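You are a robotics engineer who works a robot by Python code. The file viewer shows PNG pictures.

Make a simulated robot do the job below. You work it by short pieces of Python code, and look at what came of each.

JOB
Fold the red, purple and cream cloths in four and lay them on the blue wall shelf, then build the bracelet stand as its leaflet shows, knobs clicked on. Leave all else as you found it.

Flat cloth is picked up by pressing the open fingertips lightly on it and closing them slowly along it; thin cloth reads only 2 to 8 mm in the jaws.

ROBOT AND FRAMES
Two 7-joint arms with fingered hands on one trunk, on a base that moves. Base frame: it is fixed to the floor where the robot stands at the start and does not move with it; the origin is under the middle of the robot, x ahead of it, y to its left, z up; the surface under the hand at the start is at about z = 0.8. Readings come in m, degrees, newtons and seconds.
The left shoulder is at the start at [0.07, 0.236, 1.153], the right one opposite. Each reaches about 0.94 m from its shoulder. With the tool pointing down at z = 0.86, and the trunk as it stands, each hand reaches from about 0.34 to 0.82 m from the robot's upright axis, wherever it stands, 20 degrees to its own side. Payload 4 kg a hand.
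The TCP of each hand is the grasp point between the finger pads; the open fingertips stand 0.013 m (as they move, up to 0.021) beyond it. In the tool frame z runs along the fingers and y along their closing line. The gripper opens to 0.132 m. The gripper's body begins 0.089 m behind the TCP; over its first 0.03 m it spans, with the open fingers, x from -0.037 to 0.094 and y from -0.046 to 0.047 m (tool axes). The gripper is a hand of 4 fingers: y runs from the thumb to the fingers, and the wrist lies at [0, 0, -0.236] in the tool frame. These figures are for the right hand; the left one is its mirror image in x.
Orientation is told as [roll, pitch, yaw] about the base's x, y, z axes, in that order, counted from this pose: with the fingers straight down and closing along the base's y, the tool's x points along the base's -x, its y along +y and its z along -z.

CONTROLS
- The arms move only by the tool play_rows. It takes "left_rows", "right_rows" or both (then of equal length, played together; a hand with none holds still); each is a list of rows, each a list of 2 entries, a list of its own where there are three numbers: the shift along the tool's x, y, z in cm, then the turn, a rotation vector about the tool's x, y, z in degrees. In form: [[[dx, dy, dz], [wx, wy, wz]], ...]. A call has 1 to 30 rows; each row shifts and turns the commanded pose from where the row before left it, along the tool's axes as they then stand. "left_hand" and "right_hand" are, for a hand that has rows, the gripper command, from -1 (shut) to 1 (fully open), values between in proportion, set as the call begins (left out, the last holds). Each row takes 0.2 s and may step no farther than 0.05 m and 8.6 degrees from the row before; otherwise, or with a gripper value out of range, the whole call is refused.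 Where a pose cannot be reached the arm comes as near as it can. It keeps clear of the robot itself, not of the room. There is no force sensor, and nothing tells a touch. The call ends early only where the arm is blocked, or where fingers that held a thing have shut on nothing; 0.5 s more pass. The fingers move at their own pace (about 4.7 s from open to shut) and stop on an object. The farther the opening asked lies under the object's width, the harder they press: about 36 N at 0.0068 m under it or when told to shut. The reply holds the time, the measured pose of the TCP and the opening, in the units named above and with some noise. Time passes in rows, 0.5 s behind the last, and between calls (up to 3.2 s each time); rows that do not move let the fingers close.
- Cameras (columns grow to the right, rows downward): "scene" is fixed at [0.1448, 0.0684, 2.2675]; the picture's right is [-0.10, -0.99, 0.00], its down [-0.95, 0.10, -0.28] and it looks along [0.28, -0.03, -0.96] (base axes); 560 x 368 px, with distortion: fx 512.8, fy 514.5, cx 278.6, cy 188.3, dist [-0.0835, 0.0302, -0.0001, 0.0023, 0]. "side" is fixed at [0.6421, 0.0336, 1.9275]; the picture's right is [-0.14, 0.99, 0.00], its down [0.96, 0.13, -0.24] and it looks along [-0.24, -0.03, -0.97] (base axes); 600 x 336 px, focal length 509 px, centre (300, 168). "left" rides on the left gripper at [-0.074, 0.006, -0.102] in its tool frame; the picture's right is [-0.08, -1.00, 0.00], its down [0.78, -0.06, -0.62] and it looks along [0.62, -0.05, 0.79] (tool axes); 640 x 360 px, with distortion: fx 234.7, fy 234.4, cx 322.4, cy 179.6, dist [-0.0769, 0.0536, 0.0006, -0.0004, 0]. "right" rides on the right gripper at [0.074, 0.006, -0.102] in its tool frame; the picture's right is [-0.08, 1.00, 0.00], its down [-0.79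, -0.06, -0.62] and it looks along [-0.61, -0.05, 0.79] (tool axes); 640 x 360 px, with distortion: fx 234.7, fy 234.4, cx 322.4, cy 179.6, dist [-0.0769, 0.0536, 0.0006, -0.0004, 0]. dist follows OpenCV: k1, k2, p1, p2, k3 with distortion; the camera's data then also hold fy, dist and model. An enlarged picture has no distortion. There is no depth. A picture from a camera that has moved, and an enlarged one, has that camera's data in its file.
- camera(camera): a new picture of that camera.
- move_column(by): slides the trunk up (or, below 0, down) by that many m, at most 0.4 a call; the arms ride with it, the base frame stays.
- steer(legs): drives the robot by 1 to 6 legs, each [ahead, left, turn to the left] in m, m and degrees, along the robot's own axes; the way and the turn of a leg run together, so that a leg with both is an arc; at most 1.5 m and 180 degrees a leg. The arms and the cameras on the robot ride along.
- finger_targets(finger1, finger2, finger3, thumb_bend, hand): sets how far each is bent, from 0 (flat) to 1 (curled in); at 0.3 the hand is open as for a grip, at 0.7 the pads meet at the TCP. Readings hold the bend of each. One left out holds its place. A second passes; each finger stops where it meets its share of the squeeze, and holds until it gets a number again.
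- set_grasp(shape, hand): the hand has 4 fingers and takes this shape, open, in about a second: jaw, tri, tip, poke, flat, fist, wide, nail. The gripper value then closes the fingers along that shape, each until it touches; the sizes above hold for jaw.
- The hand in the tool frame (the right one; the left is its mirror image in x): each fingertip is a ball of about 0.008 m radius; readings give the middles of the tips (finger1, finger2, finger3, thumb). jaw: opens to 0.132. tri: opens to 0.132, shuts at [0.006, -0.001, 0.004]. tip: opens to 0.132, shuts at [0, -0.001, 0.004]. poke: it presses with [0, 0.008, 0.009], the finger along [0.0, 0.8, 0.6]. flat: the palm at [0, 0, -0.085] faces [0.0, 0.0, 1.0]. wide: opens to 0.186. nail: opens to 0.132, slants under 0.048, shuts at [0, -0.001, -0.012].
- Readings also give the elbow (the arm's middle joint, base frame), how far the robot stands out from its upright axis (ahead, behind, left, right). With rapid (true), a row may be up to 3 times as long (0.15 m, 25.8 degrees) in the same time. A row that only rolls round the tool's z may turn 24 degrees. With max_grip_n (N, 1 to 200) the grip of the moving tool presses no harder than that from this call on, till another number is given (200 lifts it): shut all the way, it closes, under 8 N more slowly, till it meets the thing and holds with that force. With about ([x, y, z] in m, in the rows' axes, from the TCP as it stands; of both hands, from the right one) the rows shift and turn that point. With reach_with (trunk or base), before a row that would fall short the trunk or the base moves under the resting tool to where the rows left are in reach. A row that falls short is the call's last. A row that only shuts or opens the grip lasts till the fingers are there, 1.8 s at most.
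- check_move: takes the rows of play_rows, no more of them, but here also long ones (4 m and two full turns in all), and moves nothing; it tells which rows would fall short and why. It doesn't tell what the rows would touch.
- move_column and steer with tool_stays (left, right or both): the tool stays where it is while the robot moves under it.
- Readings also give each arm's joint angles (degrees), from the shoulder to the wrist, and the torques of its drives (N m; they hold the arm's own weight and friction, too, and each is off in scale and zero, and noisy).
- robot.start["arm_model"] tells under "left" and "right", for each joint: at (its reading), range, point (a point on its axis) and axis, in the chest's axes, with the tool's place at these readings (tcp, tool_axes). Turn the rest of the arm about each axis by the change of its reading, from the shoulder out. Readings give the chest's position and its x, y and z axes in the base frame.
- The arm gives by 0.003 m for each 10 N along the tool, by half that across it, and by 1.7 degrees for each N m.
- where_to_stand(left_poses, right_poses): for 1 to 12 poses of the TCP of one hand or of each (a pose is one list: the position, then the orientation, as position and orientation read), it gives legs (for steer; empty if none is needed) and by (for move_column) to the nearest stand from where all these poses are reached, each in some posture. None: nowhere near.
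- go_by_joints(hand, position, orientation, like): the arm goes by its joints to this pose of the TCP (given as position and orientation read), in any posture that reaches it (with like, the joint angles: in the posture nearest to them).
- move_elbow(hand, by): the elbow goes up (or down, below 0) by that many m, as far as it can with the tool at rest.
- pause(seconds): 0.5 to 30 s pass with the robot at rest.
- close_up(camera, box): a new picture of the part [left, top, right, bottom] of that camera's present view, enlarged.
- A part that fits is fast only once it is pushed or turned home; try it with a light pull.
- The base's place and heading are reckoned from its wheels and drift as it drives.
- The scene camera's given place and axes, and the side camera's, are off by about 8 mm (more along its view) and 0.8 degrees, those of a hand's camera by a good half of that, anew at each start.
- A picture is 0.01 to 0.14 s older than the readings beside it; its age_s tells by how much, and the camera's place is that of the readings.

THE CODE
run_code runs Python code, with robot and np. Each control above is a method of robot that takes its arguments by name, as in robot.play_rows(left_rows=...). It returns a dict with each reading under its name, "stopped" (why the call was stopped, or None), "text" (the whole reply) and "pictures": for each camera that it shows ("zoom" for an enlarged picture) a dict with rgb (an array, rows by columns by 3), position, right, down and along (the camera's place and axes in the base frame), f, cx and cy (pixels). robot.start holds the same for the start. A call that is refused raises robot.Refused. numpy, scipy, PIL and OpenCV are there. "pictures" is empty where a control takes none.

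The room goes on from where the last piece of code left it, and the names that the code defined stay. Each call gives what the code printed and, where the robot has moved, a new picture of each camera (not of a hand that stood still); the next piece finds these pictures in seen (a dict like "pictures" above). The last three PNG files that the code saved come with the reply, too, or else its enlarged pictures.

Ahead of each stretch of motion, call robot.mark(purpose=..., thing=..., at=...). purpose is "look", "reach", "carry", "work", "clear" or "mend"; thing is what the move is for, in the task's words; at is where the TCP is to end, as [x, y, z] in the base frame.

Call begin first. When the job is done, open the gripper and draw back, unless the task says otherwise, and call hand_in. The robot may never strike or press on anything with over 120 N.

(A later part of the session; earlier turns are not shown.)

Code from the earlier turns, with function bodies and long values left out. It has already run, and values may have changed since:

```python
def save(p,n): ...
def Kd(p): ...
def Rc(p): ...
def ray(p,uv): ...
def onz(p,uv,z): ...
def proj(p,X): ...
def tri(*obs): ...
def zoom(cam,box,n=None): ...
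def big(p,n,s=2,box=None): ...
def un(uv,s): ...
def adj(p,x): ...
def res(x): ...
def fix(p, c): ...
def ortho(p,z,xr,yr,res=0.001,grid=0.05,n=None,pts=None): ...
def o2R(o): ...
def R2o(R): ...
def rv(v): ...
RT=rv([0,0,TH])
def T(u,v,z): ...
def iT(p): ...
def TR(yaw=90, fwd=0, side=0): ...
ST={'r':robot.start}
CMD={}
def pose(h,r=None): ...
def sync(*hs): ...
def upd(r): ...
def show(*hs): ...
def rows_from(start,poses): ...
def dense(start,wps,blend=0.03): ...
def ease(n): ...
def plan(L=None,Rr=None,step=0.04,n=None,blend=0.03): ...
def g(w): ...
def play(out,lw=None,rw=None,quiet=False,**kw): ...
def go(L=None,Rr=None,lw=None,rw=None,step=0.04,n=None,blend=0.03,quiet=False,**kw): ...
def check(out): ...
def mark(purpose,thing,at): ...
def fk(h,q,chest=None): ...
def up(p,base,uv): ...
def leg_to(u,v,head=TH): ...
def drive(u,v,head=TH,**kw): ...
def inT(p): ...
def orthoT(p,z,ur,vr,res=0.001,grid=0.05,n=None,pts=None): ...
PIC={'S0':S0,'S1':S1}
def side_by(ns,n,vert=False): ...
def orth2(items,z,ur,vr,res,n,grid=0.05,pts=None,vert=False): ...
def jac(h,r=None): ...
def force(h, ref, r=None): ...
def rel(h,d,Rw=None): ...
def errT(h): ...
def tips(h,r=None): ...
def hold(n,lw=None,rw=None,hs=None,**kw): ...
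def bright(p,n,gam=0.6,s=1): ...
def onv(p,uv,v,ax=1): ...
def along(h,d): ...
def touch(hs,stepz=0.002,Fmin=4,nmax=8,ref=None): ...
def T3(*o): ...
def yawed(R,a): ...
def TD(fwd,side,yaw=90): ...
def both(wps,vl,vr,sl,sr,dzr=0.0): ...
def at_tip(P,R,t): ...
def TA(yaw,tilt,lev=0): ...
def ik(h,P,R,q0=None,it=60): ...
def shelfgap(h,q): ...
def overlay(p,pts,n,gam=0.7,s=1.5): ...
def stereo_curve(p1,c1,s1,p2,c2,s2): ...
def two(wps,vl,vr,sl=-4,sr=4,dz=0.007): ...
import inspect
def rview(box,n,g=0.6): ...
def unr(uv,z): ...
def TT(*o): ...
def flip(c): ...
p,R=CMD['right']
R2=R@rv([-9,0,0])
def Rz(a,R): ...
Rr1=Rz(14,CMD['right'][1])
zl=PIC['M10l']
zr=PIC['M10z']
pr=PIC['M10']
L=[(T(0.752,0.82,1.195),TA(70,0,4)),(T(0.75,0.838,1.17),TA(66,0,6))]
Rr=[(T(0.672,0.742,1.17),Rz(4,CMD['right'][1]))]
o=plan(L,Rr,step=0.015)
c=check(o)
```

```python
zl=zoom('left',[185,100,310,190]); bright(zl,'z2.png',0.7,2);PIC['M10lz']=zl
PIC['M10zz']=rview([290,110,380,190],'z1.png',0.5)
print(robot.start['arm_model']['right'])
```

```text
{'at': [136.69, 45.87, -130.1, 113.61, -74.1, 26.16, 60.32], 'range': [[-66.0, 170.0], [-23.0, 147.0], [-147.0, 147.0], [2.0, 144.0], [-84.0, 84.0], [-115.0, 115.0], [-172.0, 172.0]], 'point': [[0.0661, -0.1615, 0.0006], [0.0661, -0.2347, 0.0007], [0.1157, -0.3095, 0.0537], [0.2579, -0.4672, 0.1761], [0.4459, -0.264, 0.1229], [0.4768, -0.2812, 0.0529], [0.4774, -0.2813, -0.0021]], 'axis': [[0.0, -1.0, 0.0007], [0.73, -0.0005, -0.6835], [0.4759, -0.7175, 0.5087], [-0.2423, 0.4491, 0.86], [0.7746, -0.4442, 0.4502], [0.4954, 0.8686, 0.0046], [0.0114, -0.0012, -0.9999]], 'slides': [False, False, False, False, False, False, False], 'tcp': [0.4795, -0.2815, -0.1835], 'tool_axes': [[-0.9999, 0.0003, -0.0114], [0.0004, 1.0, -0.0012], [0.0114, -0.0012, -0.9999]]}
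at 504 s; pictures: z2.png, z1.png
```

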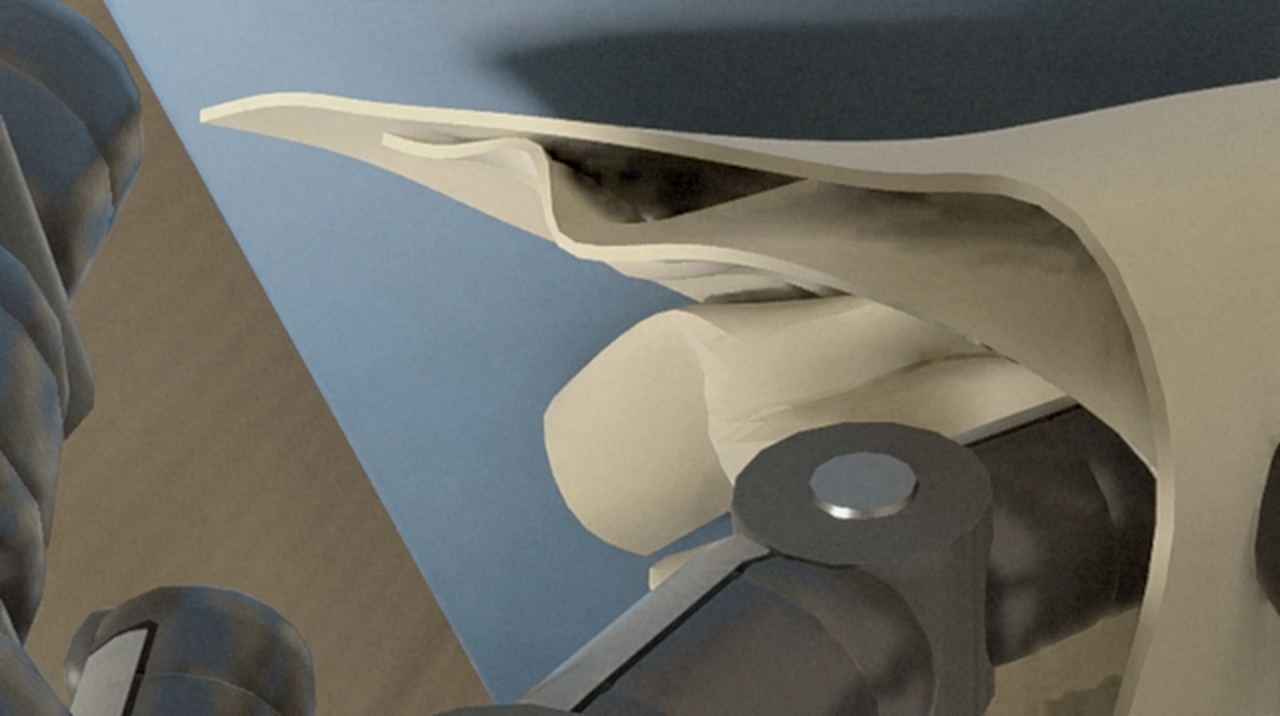

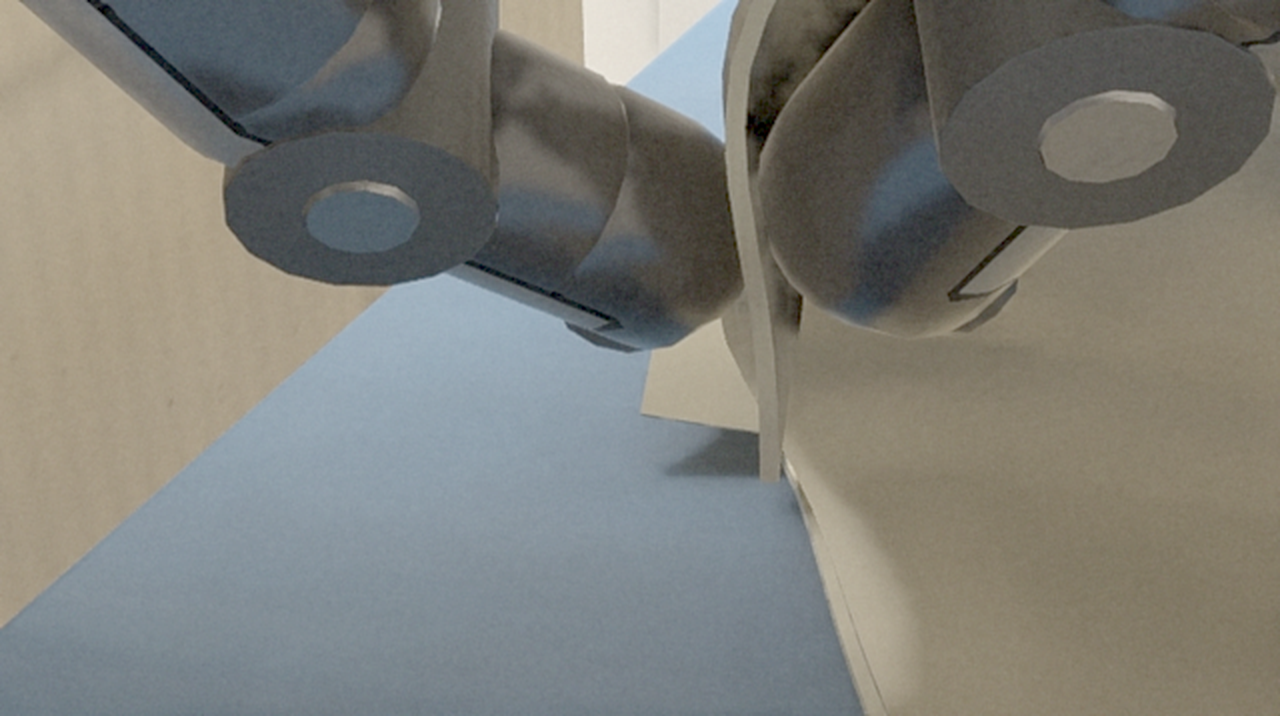

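```python
print(R2o(CMD['right'][1]))
for nm,P,Rg in [('a',(0.675,0.745,1.176),rv([7,-8,-7])@CMD['right'][1]),('b',(0.675,0.745,1.176),rv([0,0,-12])@CMD['right'][1]),('c',(0.675,0.745,1.176),rv([8,0,-8])@CMD['right'][1]),
                ('pinB',(0.735,0.70,1.15),TR(90,10,30)),('pinB2',(0.82,0.71,1.15),TR(90,20,30)),('pinB3',(0.82,0.71,1.15),TR(135,20,30)),('pinB4',(0.735,0.70,1.15),TR(135,20,30))]:
    q,e=ik('right',T(*P),Rg); print(nm,np.round(q,1),round(e,4))
```

```text
[ -3.5537 -25.8921 125.3995]
a [  99.2  -11.9 -106.8   58.2  -46.1   22.8  -31.4] 0.0
b [ 100.4  -21.5 -113.4   41.4  -51.1   39.   -27.1] 0.0001
c [  97.4  -13.3 -107.2   50.8  -46.2   32.6  -31.6] 0.0001
pinB [  94.5   -7.5 -104.9   56.3  -47.1   13.9  -15.9] 0.0
pinB2 [  92.   -19.2 -112.8   31.3  -41.1   18.2  -19.8] 0.0
pinB3 [  96.5  -19.1 -126.8   37.4  -29.8   23.7  -49.4] 0.0
pinB4 [ 102.1   -6.8 -117.5   70.2  -34.1    3.9  -44.4] 0.0
at 504 s; pictures: none, as the robot has not moved
```

```python
L=[(T(0.752,0.818,1.198),TA(70,0,4)),(T(0.750,0.836,1.170),TA(66,0,6))];Rr=[(T(0.676,0.742,1.176),rv([8,0,-8])@CMD['right'][1])]
o=plan(L,Rr,step=0.013)
c=check(o);print(len(o['left']))
if c.startswith('every'):
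    play(o)
    PIC['M11']=robot.camera(camera='right')['pictures']['right']
    PIC['M11z']=rview([200,30,440,230],'z1.png',0.5)
    zl=zoom('left',[150,50,470,270]); bright(zl,'z2.png',0.6,2);PIC['M11l']=zl
    print(tips('right'),tips('left'))
```

```text
every row is in reach
left fingertips at the last pose, as now bent (base frame): [[0.575, 0.965, 1.174], [0.636, 0.922, 1.166], [0.561, 0.921, 1.174], [0.652, 0.917, 1.167]]
right fingertips at the last pose, as now bent (base frame): [[0.521, 0.77, 1.15], [0.575, 0.819, 1.169], [0.496, 0.799, 1.177], [0.591, 0.825, 1.174]]
8
left t=506.7 uvz [0.7504 0.8353 1.17  ] err mm [ 0.4 -0.7  0. ] deg [-0.3 -0.2  0. ] w 0.0016 q [112.0, 21.6, -143.5, 55.2, -69.7, 42.4, -84.3] elb [0.4772 0.827  1.544 ]
right t=506.7 uvz [0.6769 0.7408 1.1755] err mm [ 0.9 -1.2 -0.5] deg [-0.1  0.1  0.1] w 0.0 q [97.8, -12.9, -108.3, 51.3, -45.2, 33.3, -31.0] elb [0.4895 0.351  1.479 ]
[[0.6105 0.7015 1.1499]
 [0.6708 0.743  1.1683]
 [0.5881 0.7335 1.1762]
 [0.6868 0.7462 1.1733]] [[0.6894 0.8883 1.173 ]
 [0.7441 0.8387 1.1665]
 [0.6699 0.8463 1.1738]
 [0.759  0.8319 1.167 ]]
at 508 s; pictures: scene, right, left, side, z1.png, z2.png
```

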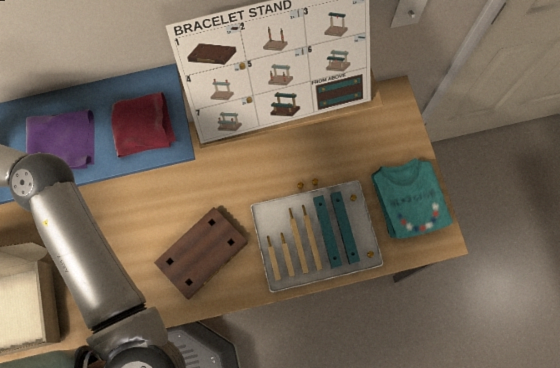

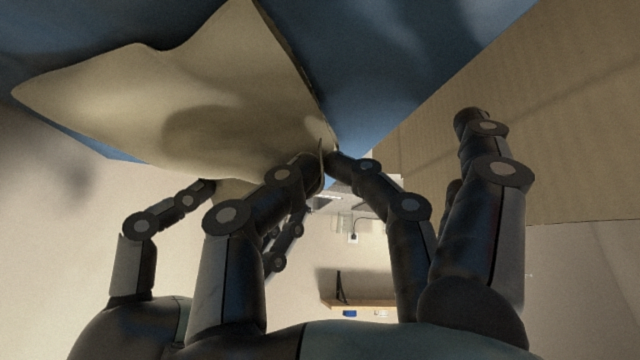

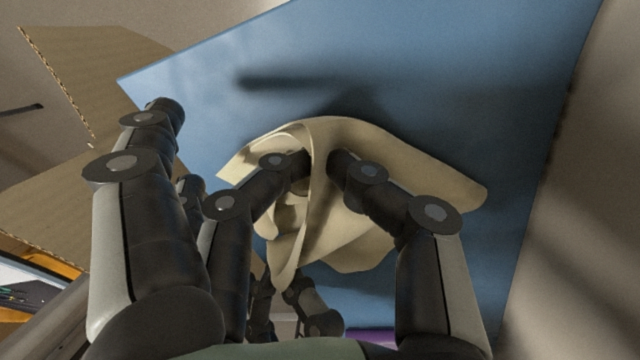

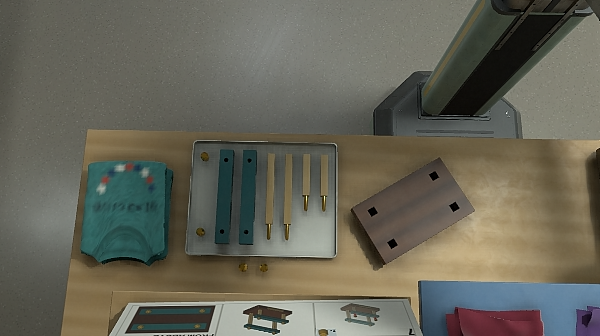

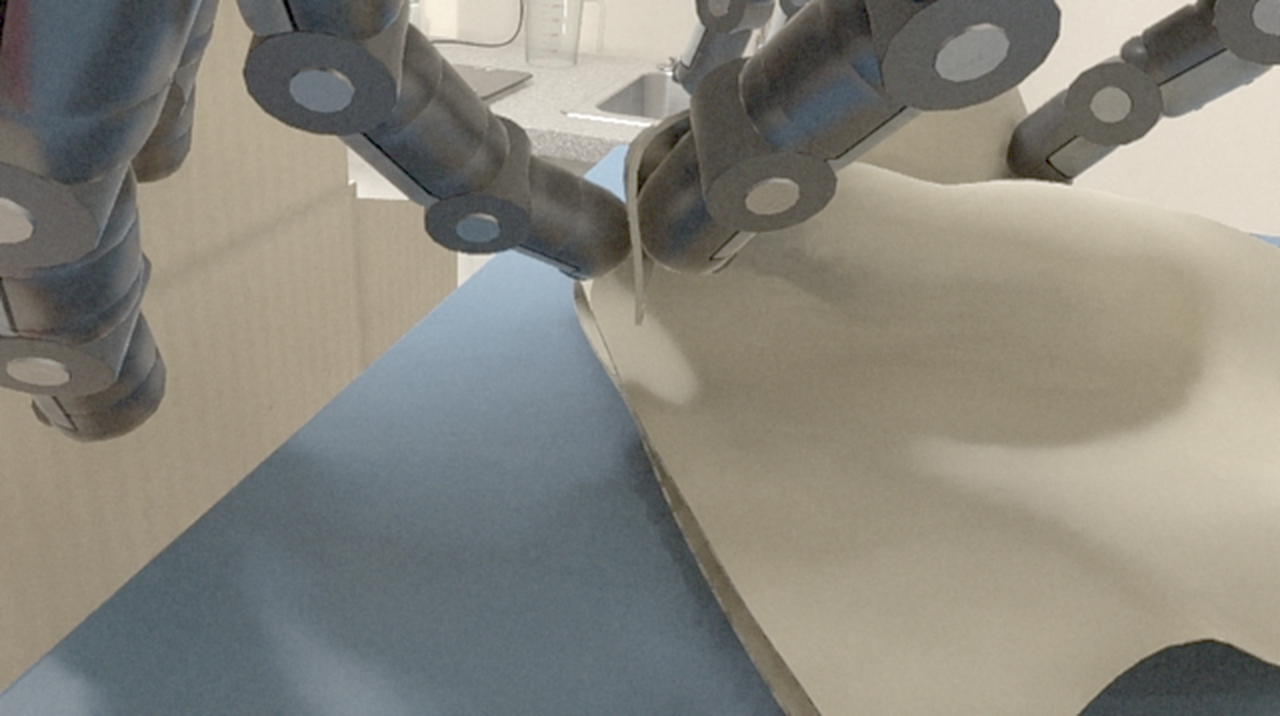

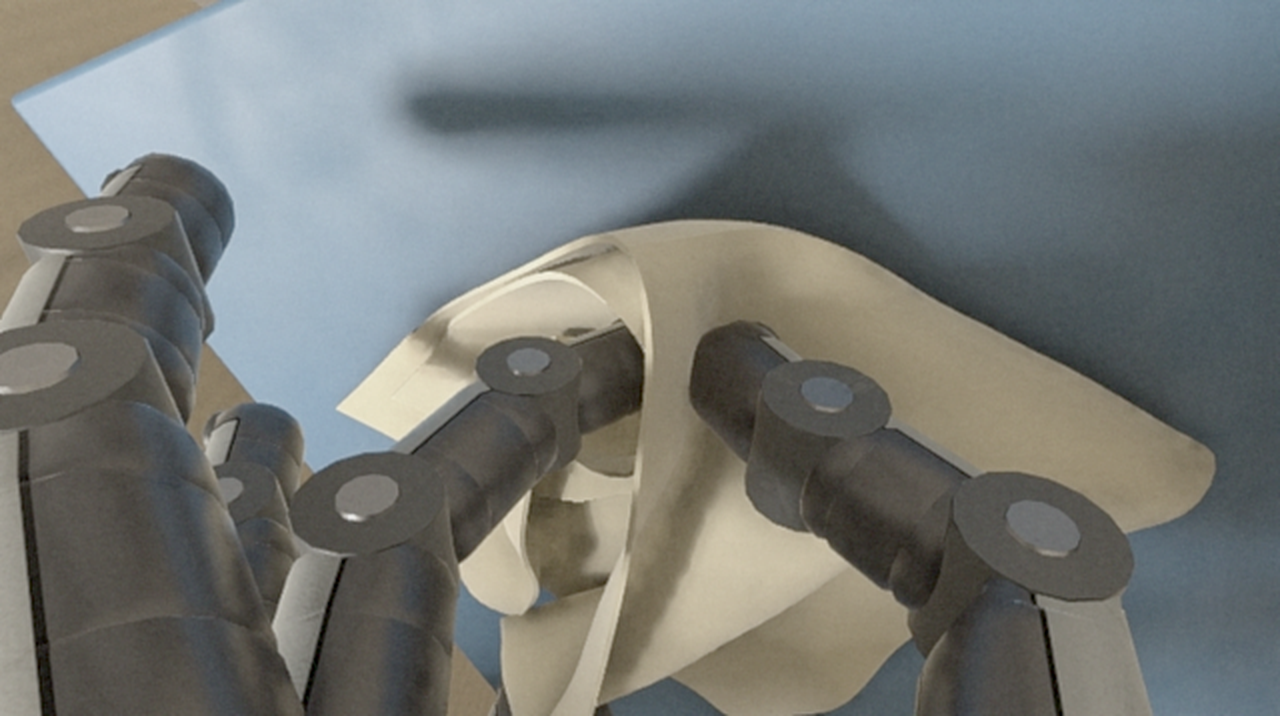

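```python
zl=PIC['M11l']
for nm,uv,zs in [('A1',(337,408),(1.130,1.135)),('A3tip',(522,612),(1.135,1.145)),('lobe',(462,570),(1.135,)),('C',(1214,462),(1.133,1.14)),('corner',(13,102),(1.128,)),('end',(245,0),(1.128,))]:
    print(nm,[np.round(iT(onz(zl,un(uv,2),z)),3) for z in zs])
pr=PIC['M11']; print('C',np.round(iT(onz(pr,(12,93),1.137)),3), 'Bedge',np.round(iT(onz(pr,(255,0),1.133)),3),np.round(iT(onz(pr,(228,0),1.133)),3))
pl=robot.camera(camera='left')['pictures']['left']
print('wall',[np.round(iT(onz(pl,uv,1.128)),3) for uv in [(603,2),(540,190),(500,340)]])
L=[(T(0.778,0.864,1.160),TA(66,0,4))];Rr=[(T(0.682,0.790,1.174),rv([5,-3,-4])@CMD['right'][1])]
o=plan(L,Rr,step=0.013)
c=check(o);print(len(o['left']), ik('right',*Rr[-1]))
```

```text
A1 [array([0.651, 0.829, 1.13 ]), array([0.655, 0.832, 1.135])]
A3tip [array([0.665, 0.75 , 1.135]), array([0.674, 0.761, 1.145])]
lobe [array([0.656, 0.771, 1.135])]
C [array([0.849, 0.762, 1.133]), array([0.846, 0.769, 1.14 ])]
corner [array([0.629, 0.913, 1.128])]
end [array([0.689, 0.912, 1.128])]
C [0.863 0.795 1.137] Bedge [0.719 0.69  1.133] [0.729 0.693 1.133]
wall [array([0.886, 0.861, 1.128]), array([0.886, 0.749, 1.128]), array([0.883, 0.461, 1.128])]
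every row is in reach
left fingertips at the last pose, as now bent (base frame): [[0.599, 0.996, 1.161], [0.66, 0.954, 1.155], [0.586, 0.952, 1.161], [0.676, 0.949, 1.157]]
right fingertips at the last pose, as now bent (base frame): [[0.519, 0.825, 1.141], [0.576, 0.868, 1.167], [0.495, 0.854, 1.169], [0.592, 0.872, 1.173]]
5 (array([  94.8188,  -15.9859, -105.8871,   49.5328,  -40.5648,   25.1591,  -27.9321]), np.float64(9.792680224792199e-06))
at 508 s; pictures: scene, side
```

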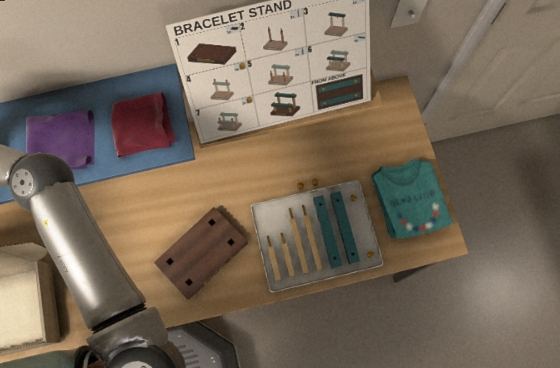

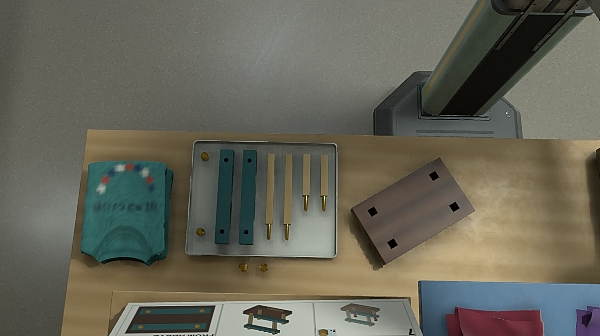

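```python
L=[(T(0.782,0.872,1.160),TA(66,0,4))];Rr=[(T(0.680,0.798,1.176),rv([4,0,-6])@CMD['right'][1])]
o=plan(L,Rr,step=0.013)
c=check(o);print(len(o['left']), ik('right',*Rr[-1]))
if c.startswith('every'):
    mark('mend','cream cloth',L[-1][0])
    play(o)
    PIC['M12']=robot.camera(camera='right')['pictures']['right']
    PIC['M12z']=rview([200,30,440,230],'z1.png',0.5)
    zl=zoom('left',[150,70,500,300]); bright(zl,'z2.png',0.6,2);PIC['M12l']=zl
    print(tips('right'),tips('left'))
```

```text
left hand would fall short: row 6 (row 6: joint 3 at its end (1 is at the shoulder); short by 0.004 m and 0.0 degrees; another posture of the arm reaches the last pose; with reach_with the robot looks for a place from which the rows are in reach)
left fingertips at the last pose, as now bent (base frame): [[0.602, 1.005, 1.161], [0.663, 0.962, 1.155], [0.589, 0.961, 1.161], [0.679, 0.957, 1.157]]
right fingertips at the last pose, as now bent (base frame): [[0.513, 0.835, 1.147], [0.573, 0.876, 1.169], [0.491, 0.864, 1.176], [0.589, 0.88, 1.174]]
6 (array([  94.7391,  -18.9502, -106.159 ,   44.56  ,  -42.1349,   28.4673,  -25.8031]), np.float64(9.916754325006671e-05))
at 508 s; pictures: scene, side
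```

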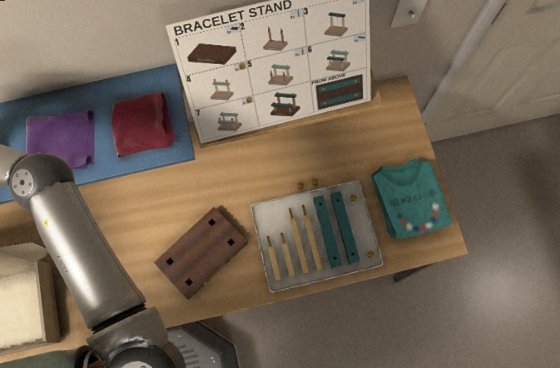

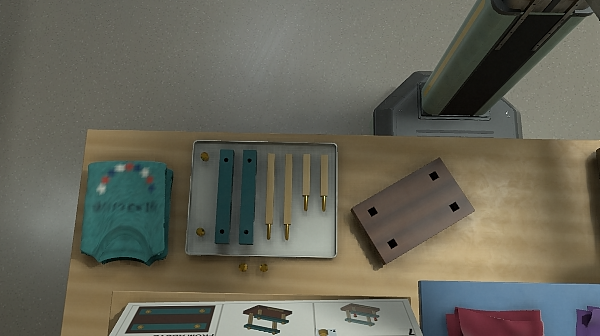

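```python
L=[(T(0.782,0.872,1.161),RT@rv([7,-2,0])@RT.T@TA(66,0,4))];Rr=[(T(0.680,0.798,1.176),rv([4,0,-6])@CMD['right'][1])]
o=plan(L,Rr,step=0.013)
c=check(o);print(len(o['left']))
if c.startswith('every'):
    mark('mend','cream cloth',L[-1][0])
    play(o)
    PIC['M12']=robot.camera(camera='right')['pictures']['right']
    PIC['M12z']=rview([200,30,440,230],'z1.png',0.5)
    zl=zoom('left',[150,70,500,300]); bright(zl,'z2.png',0.6,2);PIC['M12l']=zl
    print(tips('right'),tips('left'))
```

```text
every row is in reach
left fingertips at the last pose, as now bent (base frame): [[0.602, 1.004, 1.166], [0.663, 0.963, 1.156], [0.589, 0.961, 1.16], [0.68, 0.957, 1.158]]
right fingertips at the last pose, as now bent (base frame): [[0.513, 0.835, 1.147], [0.573, 0.876, 1.169], [0.491, 0.864, 1.176], [0.589, 0.88, 1.174]]
6
left t=509.9 uvz [0.7822 0.8713 1.161 ] err mm [ 0.2 -0.7  0. ] deg [-0.1 -0.1  0. ] w 0.0016 q [107.4, 18.5, -145.2, 45.4, -69.8, 38.7, -88.0] elb [0.4893 0.8095 1.5209]
right t=509.9 uvz [0.6813 0.7971 1.1751] err mm [ 1.3 -0.9 -0.9] deg [-0.   0.1 -0.1] w 0.0 q [94.5, -19.0, -106.2, 44.3, -42.2, 28.4, -26.1] elb [0.4776 0.3866 1.4609]
[[0.6114 0.767  1.1464]
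 [0.6755 0.8004 1.1681]
 [0.5922 0.7995 1.1748]
 [0.6917 0.8016 1.1733]] [[0.721  0.9239 1.1659]
 [0.7761 0.8751 1.1575]
 [0.7016 0.8821 1.1609]
 [0.791  0.8682 1.1582]]
at 510 s; pictures: scene, right, left, side, z1.png, z2.png
```

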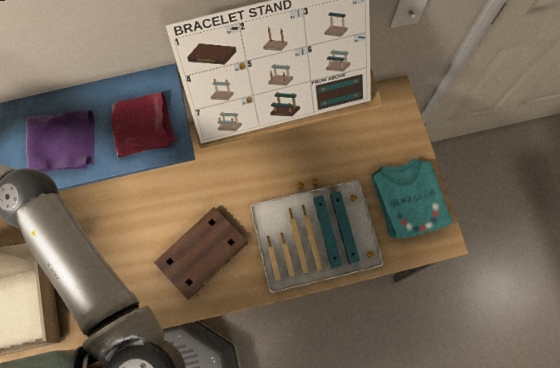

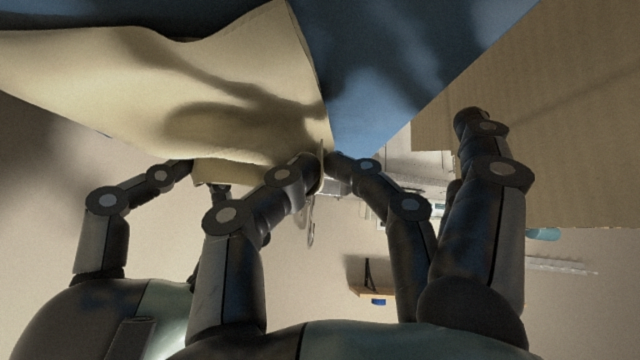

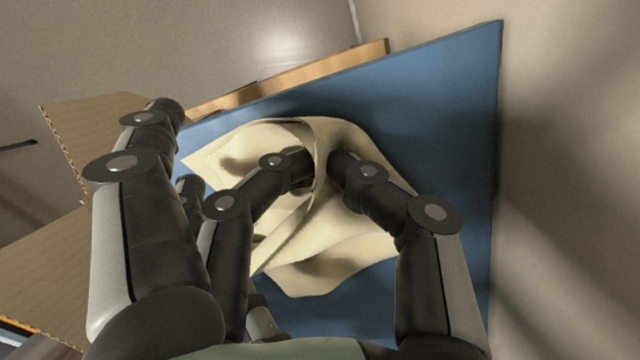

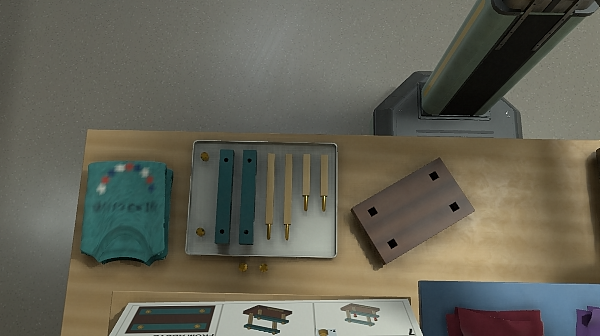

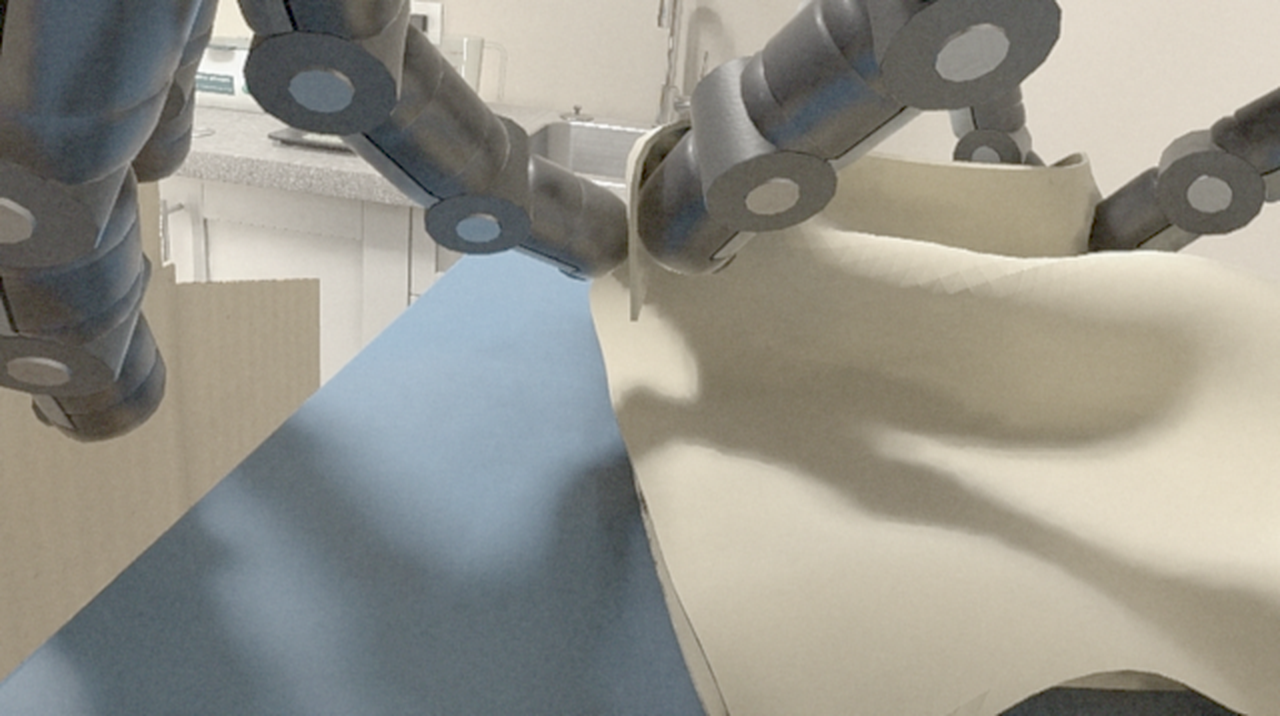

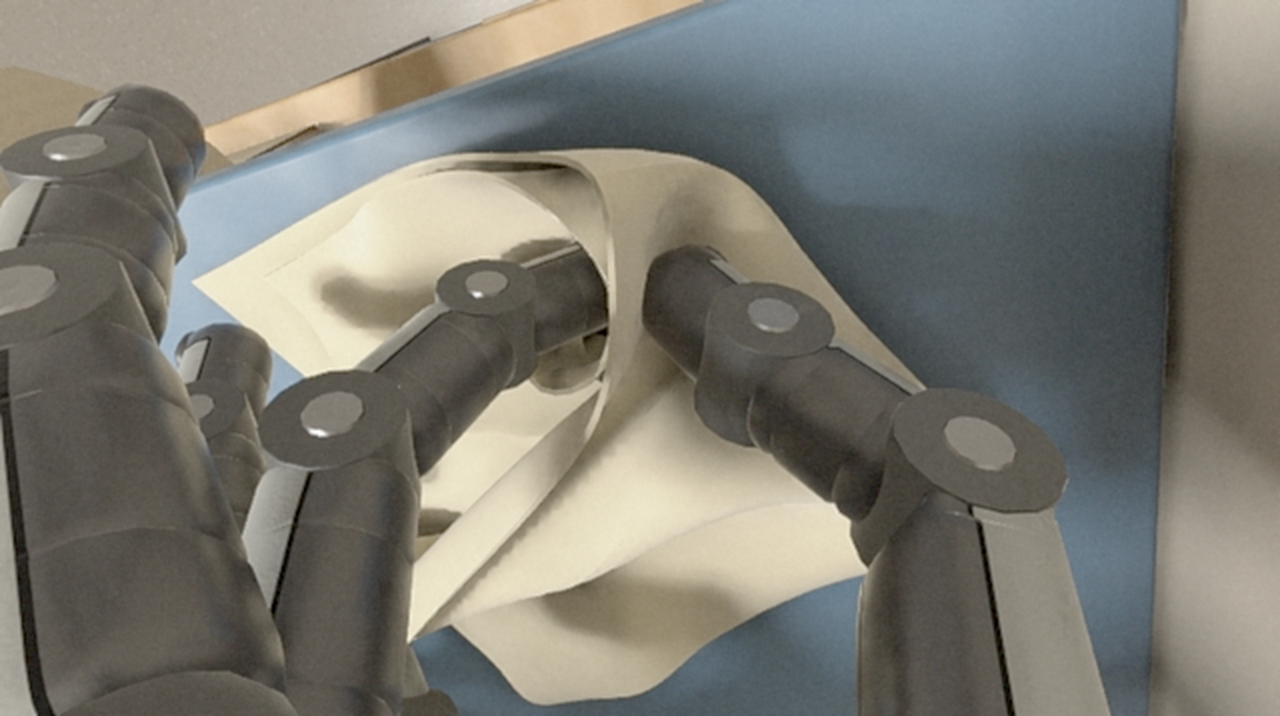

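```python
zl=PIC['M12l']
for nm,uv,zs in [('A1',(192,281),(1.130,1.135)),('A2',(266,274),(1.132,1.137)),('crease',(560,150),(1.135,1.15)),('B',(530,700),(1.133,)),('end',(195,182),(1.128,)),('end',(700,3),(1.128,))]:
    print(nm,[np.round(iT(onz(zl,un(uv,2),z)),3) for z in zs])
pr=PIC['M12']; print('Bedge',np.round(iT(onz(pr,(287,0),1.133)),3),np.round(iT(onz(pr,(272,0),1.133)),3),np.round(iT(onz(pr,(332,135),1.133)),3))
zl=zoom('left',[215,140,355,300]); bright(zl,'z2.png',1.3,2);PIC['M12lz']=zl
pl=robot.camera(camera='left')['pictures']['left']
orth2([pl,pr],1.133,(0.6,0.9),(0.65,0.95),0.0005,'o.png',0.05)
```

```text
A1 [array([0.678, 0.895, 1.13 ]), array([0.683, 0.896, 1.135])]
A2 [array([0.698, 0.891, 1.132]), array([0.702, 0.893, 1.137])]
crease [array([0.774, 0.898, 1.135]), array([0.778, 0.901, 1.15 ])]
B [array([0.696, 0.732, 1.133])]
end [array([0.693, 0.914, 1.128])]
end [array([0.807, 0.913, 1.128])]
Bedge [0.706 0.74  1.133] [0.711 0.741 1.133] [0.672 0.839 1.133]
at 510 s; pictures: z2.png, o.png
```

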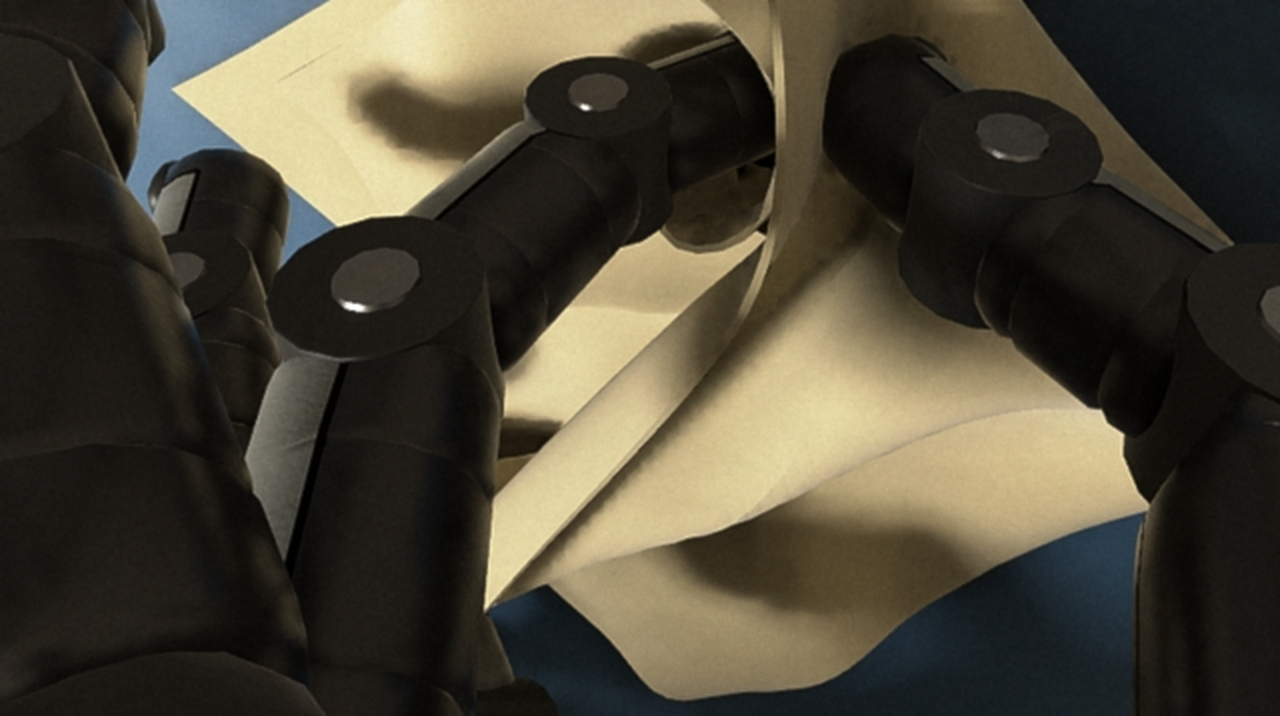

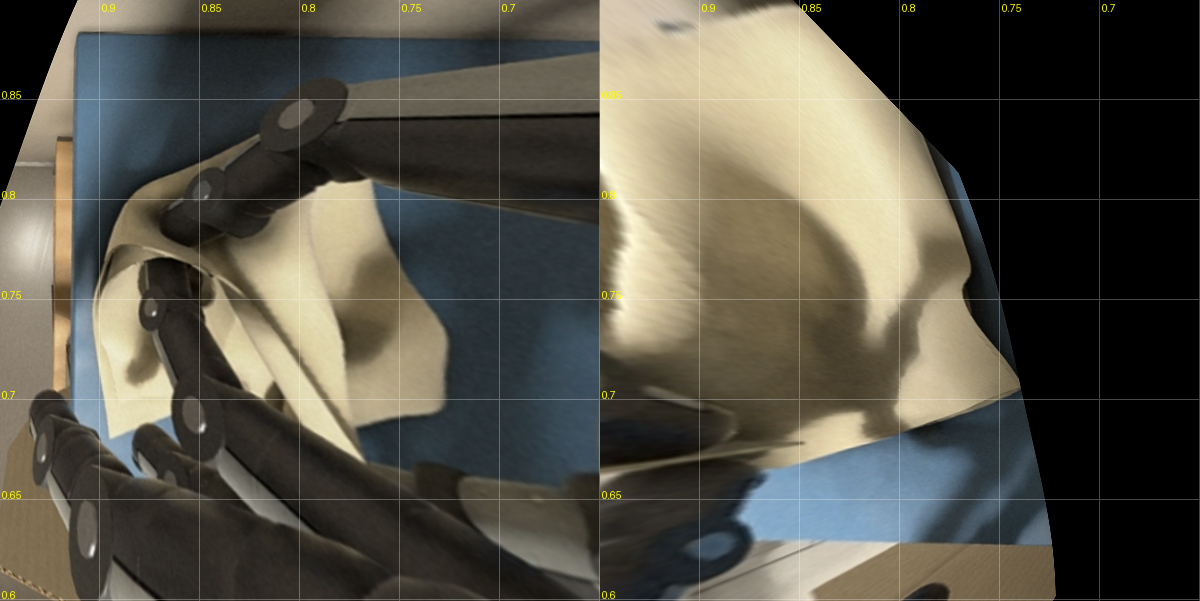

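```python
mark('mend','cream cloth',T(0.745,0.885,1.235))
hold(5,lw=0.028,quiet=True)
Rl=CMD['left'][1]
o=plan([(T(0.778,0.876,1.20),Rl),(T(0.745,0.885,1.24),TA(85,0,0))],step=0.025)
c=check(o)
if c.startswith('every'):
    play(o,lw=0.06)
    zl=zoom('left',[190,50,470,250]); bright(zl,'z2.png',1.0,2);PIC['M13l']=zl
    PIC['M13']=robot.camera(camera='left')['pictures']['left']
```

```text
every row is in reach
left fingertips at the last pose, as now bent (base frame): [[0.529, 0.987, 1.251], [0.61, 0.967, 1.235], [0.53, 0.941, 1.251], [0.655, 0.969, 1.237]]
left t=513.7 uvz [0.7445 0.8848 1.2397] err mm [-0.5 -0.2 -0.3] deg [ 0.2 -0.2  0.2] w 0.0591 q [118.7, 31.7, -135.7, 58.2, -77.6, 35.4, -73.7] elb [0.4427 0.8804 1.5731]
at 514 s; pictures: scene, left, side, z2.png
```

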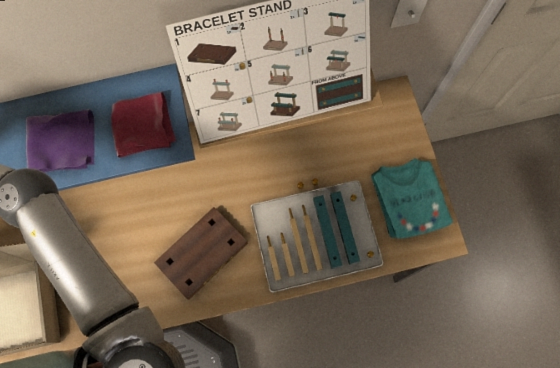

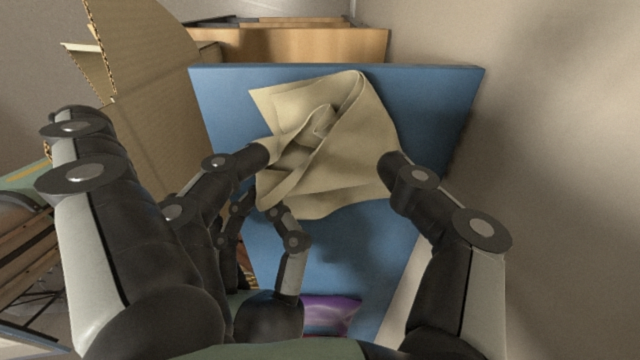

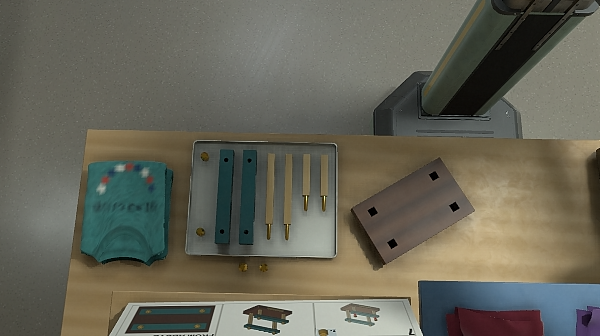

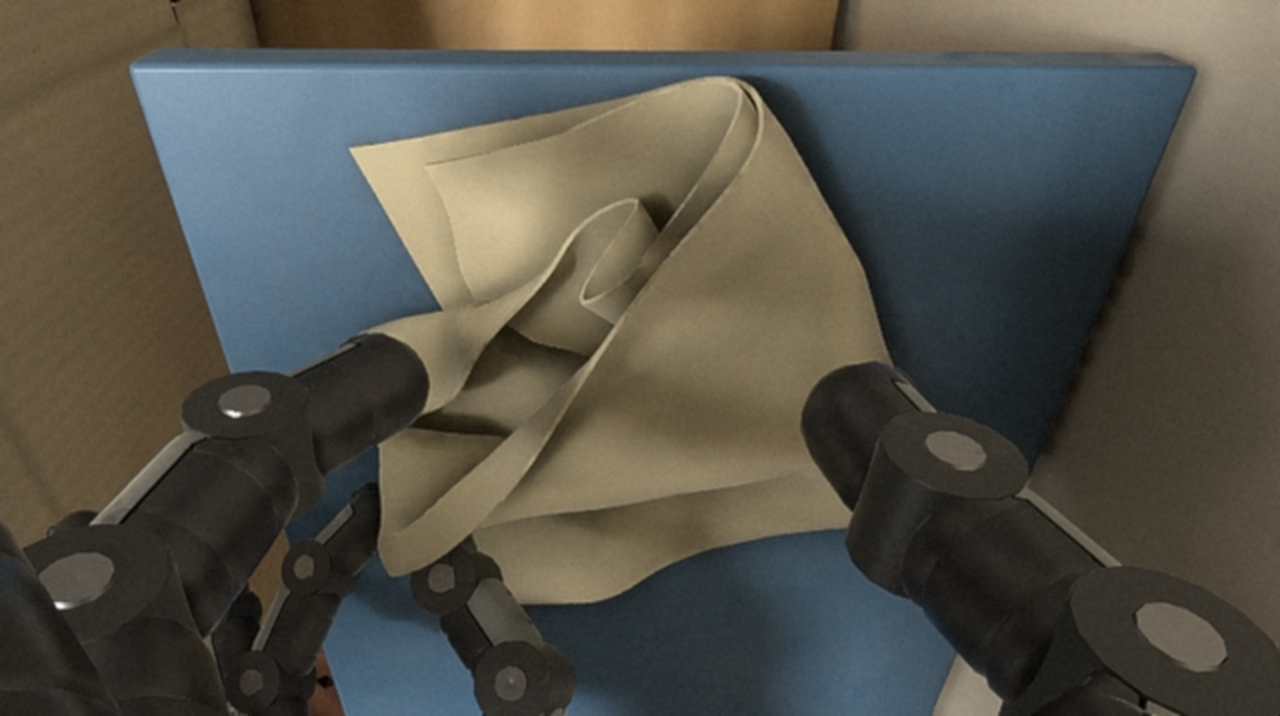

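```python
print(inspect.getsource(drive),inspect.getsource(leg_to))
mark('mend','cream cloth',CMD['right'][0])
r=drive(0.087,0.635,7.0,tool_stays='both')
show()
print(ST['r']['text'][:400])
```

```text
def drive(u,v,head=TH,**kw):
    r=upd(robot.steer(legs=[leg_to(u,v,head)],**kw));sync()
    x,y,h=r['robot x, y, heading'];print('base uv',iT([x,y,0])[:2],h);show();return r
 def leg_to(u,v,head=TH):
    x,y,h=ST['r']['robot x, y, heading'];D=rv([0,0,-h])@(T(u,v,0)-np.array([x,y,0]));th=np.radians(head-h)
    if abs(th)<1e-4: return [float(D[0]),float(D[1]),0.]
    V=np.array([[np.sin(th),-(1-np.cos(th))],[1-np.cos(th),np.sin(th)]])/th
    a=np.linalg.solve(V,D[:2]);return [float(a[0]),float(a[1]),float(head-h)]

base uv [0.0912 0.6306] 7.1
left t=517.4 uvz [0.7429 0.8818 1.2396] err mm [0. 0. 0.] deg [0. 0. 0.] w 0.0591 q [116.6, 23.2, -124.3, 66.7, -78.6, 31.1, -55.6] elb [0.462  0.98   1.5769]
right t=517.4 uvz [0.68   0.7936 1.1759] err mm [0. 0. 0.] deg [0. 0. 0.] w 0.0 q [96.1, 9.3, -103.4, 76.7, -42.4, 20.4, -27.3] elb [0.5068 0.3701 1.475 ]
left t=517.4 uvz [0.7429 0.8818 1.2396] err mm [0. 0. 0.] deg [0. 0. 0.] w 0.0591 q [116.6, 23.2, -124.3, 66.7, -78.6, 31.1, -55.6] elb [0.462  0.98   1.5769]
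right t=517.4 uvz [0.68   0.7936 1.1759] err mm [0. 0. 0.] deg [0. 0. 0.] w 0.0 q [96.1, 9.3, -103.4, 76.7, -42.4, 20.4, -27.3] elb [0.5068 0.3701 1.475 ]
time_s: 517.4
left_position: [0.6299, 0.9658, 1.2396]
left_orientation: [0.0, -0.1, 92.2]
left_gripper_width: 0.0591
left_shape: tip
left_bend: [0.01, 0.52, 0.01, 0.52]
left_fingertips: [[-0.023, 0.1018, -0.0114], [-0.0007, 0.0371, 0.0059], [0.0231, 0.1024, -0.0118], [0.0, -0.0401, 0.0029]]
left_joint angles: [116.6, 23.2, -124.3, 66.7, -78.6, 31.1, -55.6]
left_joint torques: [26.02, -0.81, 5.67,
at 517 s; pictures: scene, right, left, side
```

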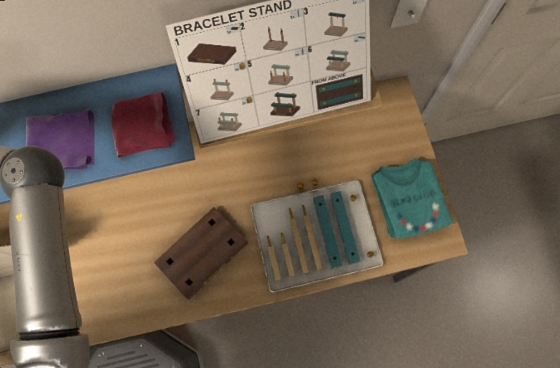

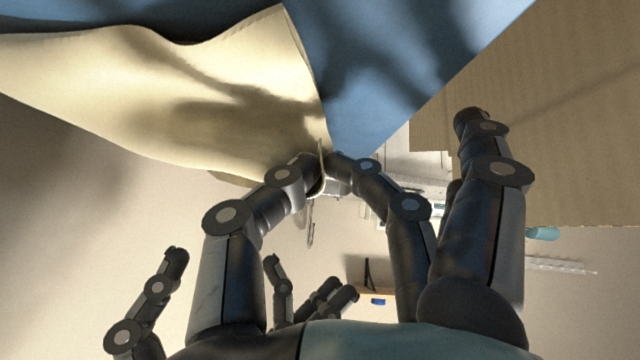

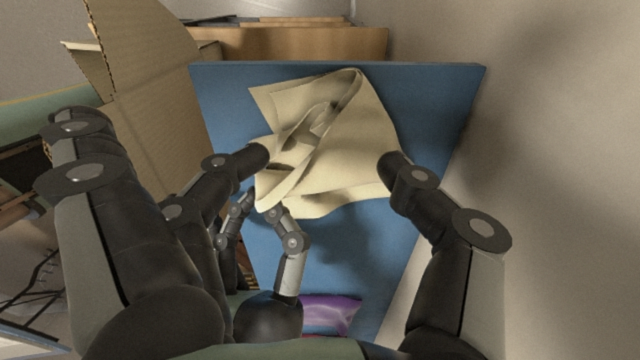

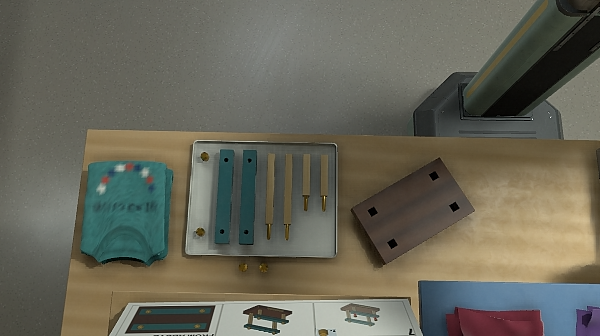

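```python
L=[(T(0.690,0.895,1.205),TR(75,0,-12))];Rr=[(T(0.69,0.792,1.20),CMD['right'][1]),(T(0.722,0.795,1.222),CMD['right'][1])]
o=plan(L,Rr,step=0.02)
c=check(o);print(len(o['left']))
if c.startswith('every'):
    mark('mend','cream cloth',L[-1][0])
    play(o,lw=0.045)
    zl=zoom('left',[200,50,470,250]); bright(zl,'z2.png',0.9,2);PIC['M14l']=zl
    PIC['M14']=robot.camera(camera='left')['pictures']['left']
    print(tips('right'),tips('left'))
```

```text
every row is in reach
left fingertips at the last pose, as now bent (base frame): [[0.479, 1.011, 1.206], [0.54, 0.977, 1.197], [0.472, 0.967, 1.216], [0.616, 0.967, 1.204]]
right fingertips at the last pose, as now bent (base frame): [[0.554, 0.839, 1.193], [0.614, 0.881, 1.215], [0.532, 0.869, 1.222], [0.63, 0.884, 1.22]]
6
left t=519.7 uvz [0.6903 0.8962 1.205 ] err mm [0.3 1.2 0. ] deg [-0.  -0.1 -0.2] w 0.0456 q [117.4, 40.7, -123.3, 86.0, -67.4, 29.8, -59.4] elb [0.416  1.0731 1.5589]
right t=519.7 uvz [0.722  0.7969 1.2218] err mm [-0.   1.9 -0.2] deg [-0.  0. -0.] w 0.0 q [100.2, 4.7, -103.7, 64.7, -45.3, 29.8, -30.1] elb [0.5053 0.3974 1.5   ]
[[0.6521 0.7667 1.1931]
 [0.7162 0.8001 1.2148]
 [0.6329 0.7992 1.2214]
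 [0.7324 0.8013 1.22  ]] [[0.598  0.9463 1.2058]
 [0.6614 0.9021 1.1986]
 [0.5902 0.9013 1.212 ]
 [0.7198 0.8879 1.2045]]
at 520 s; pictures: scene, right, left, side, z2.png
```

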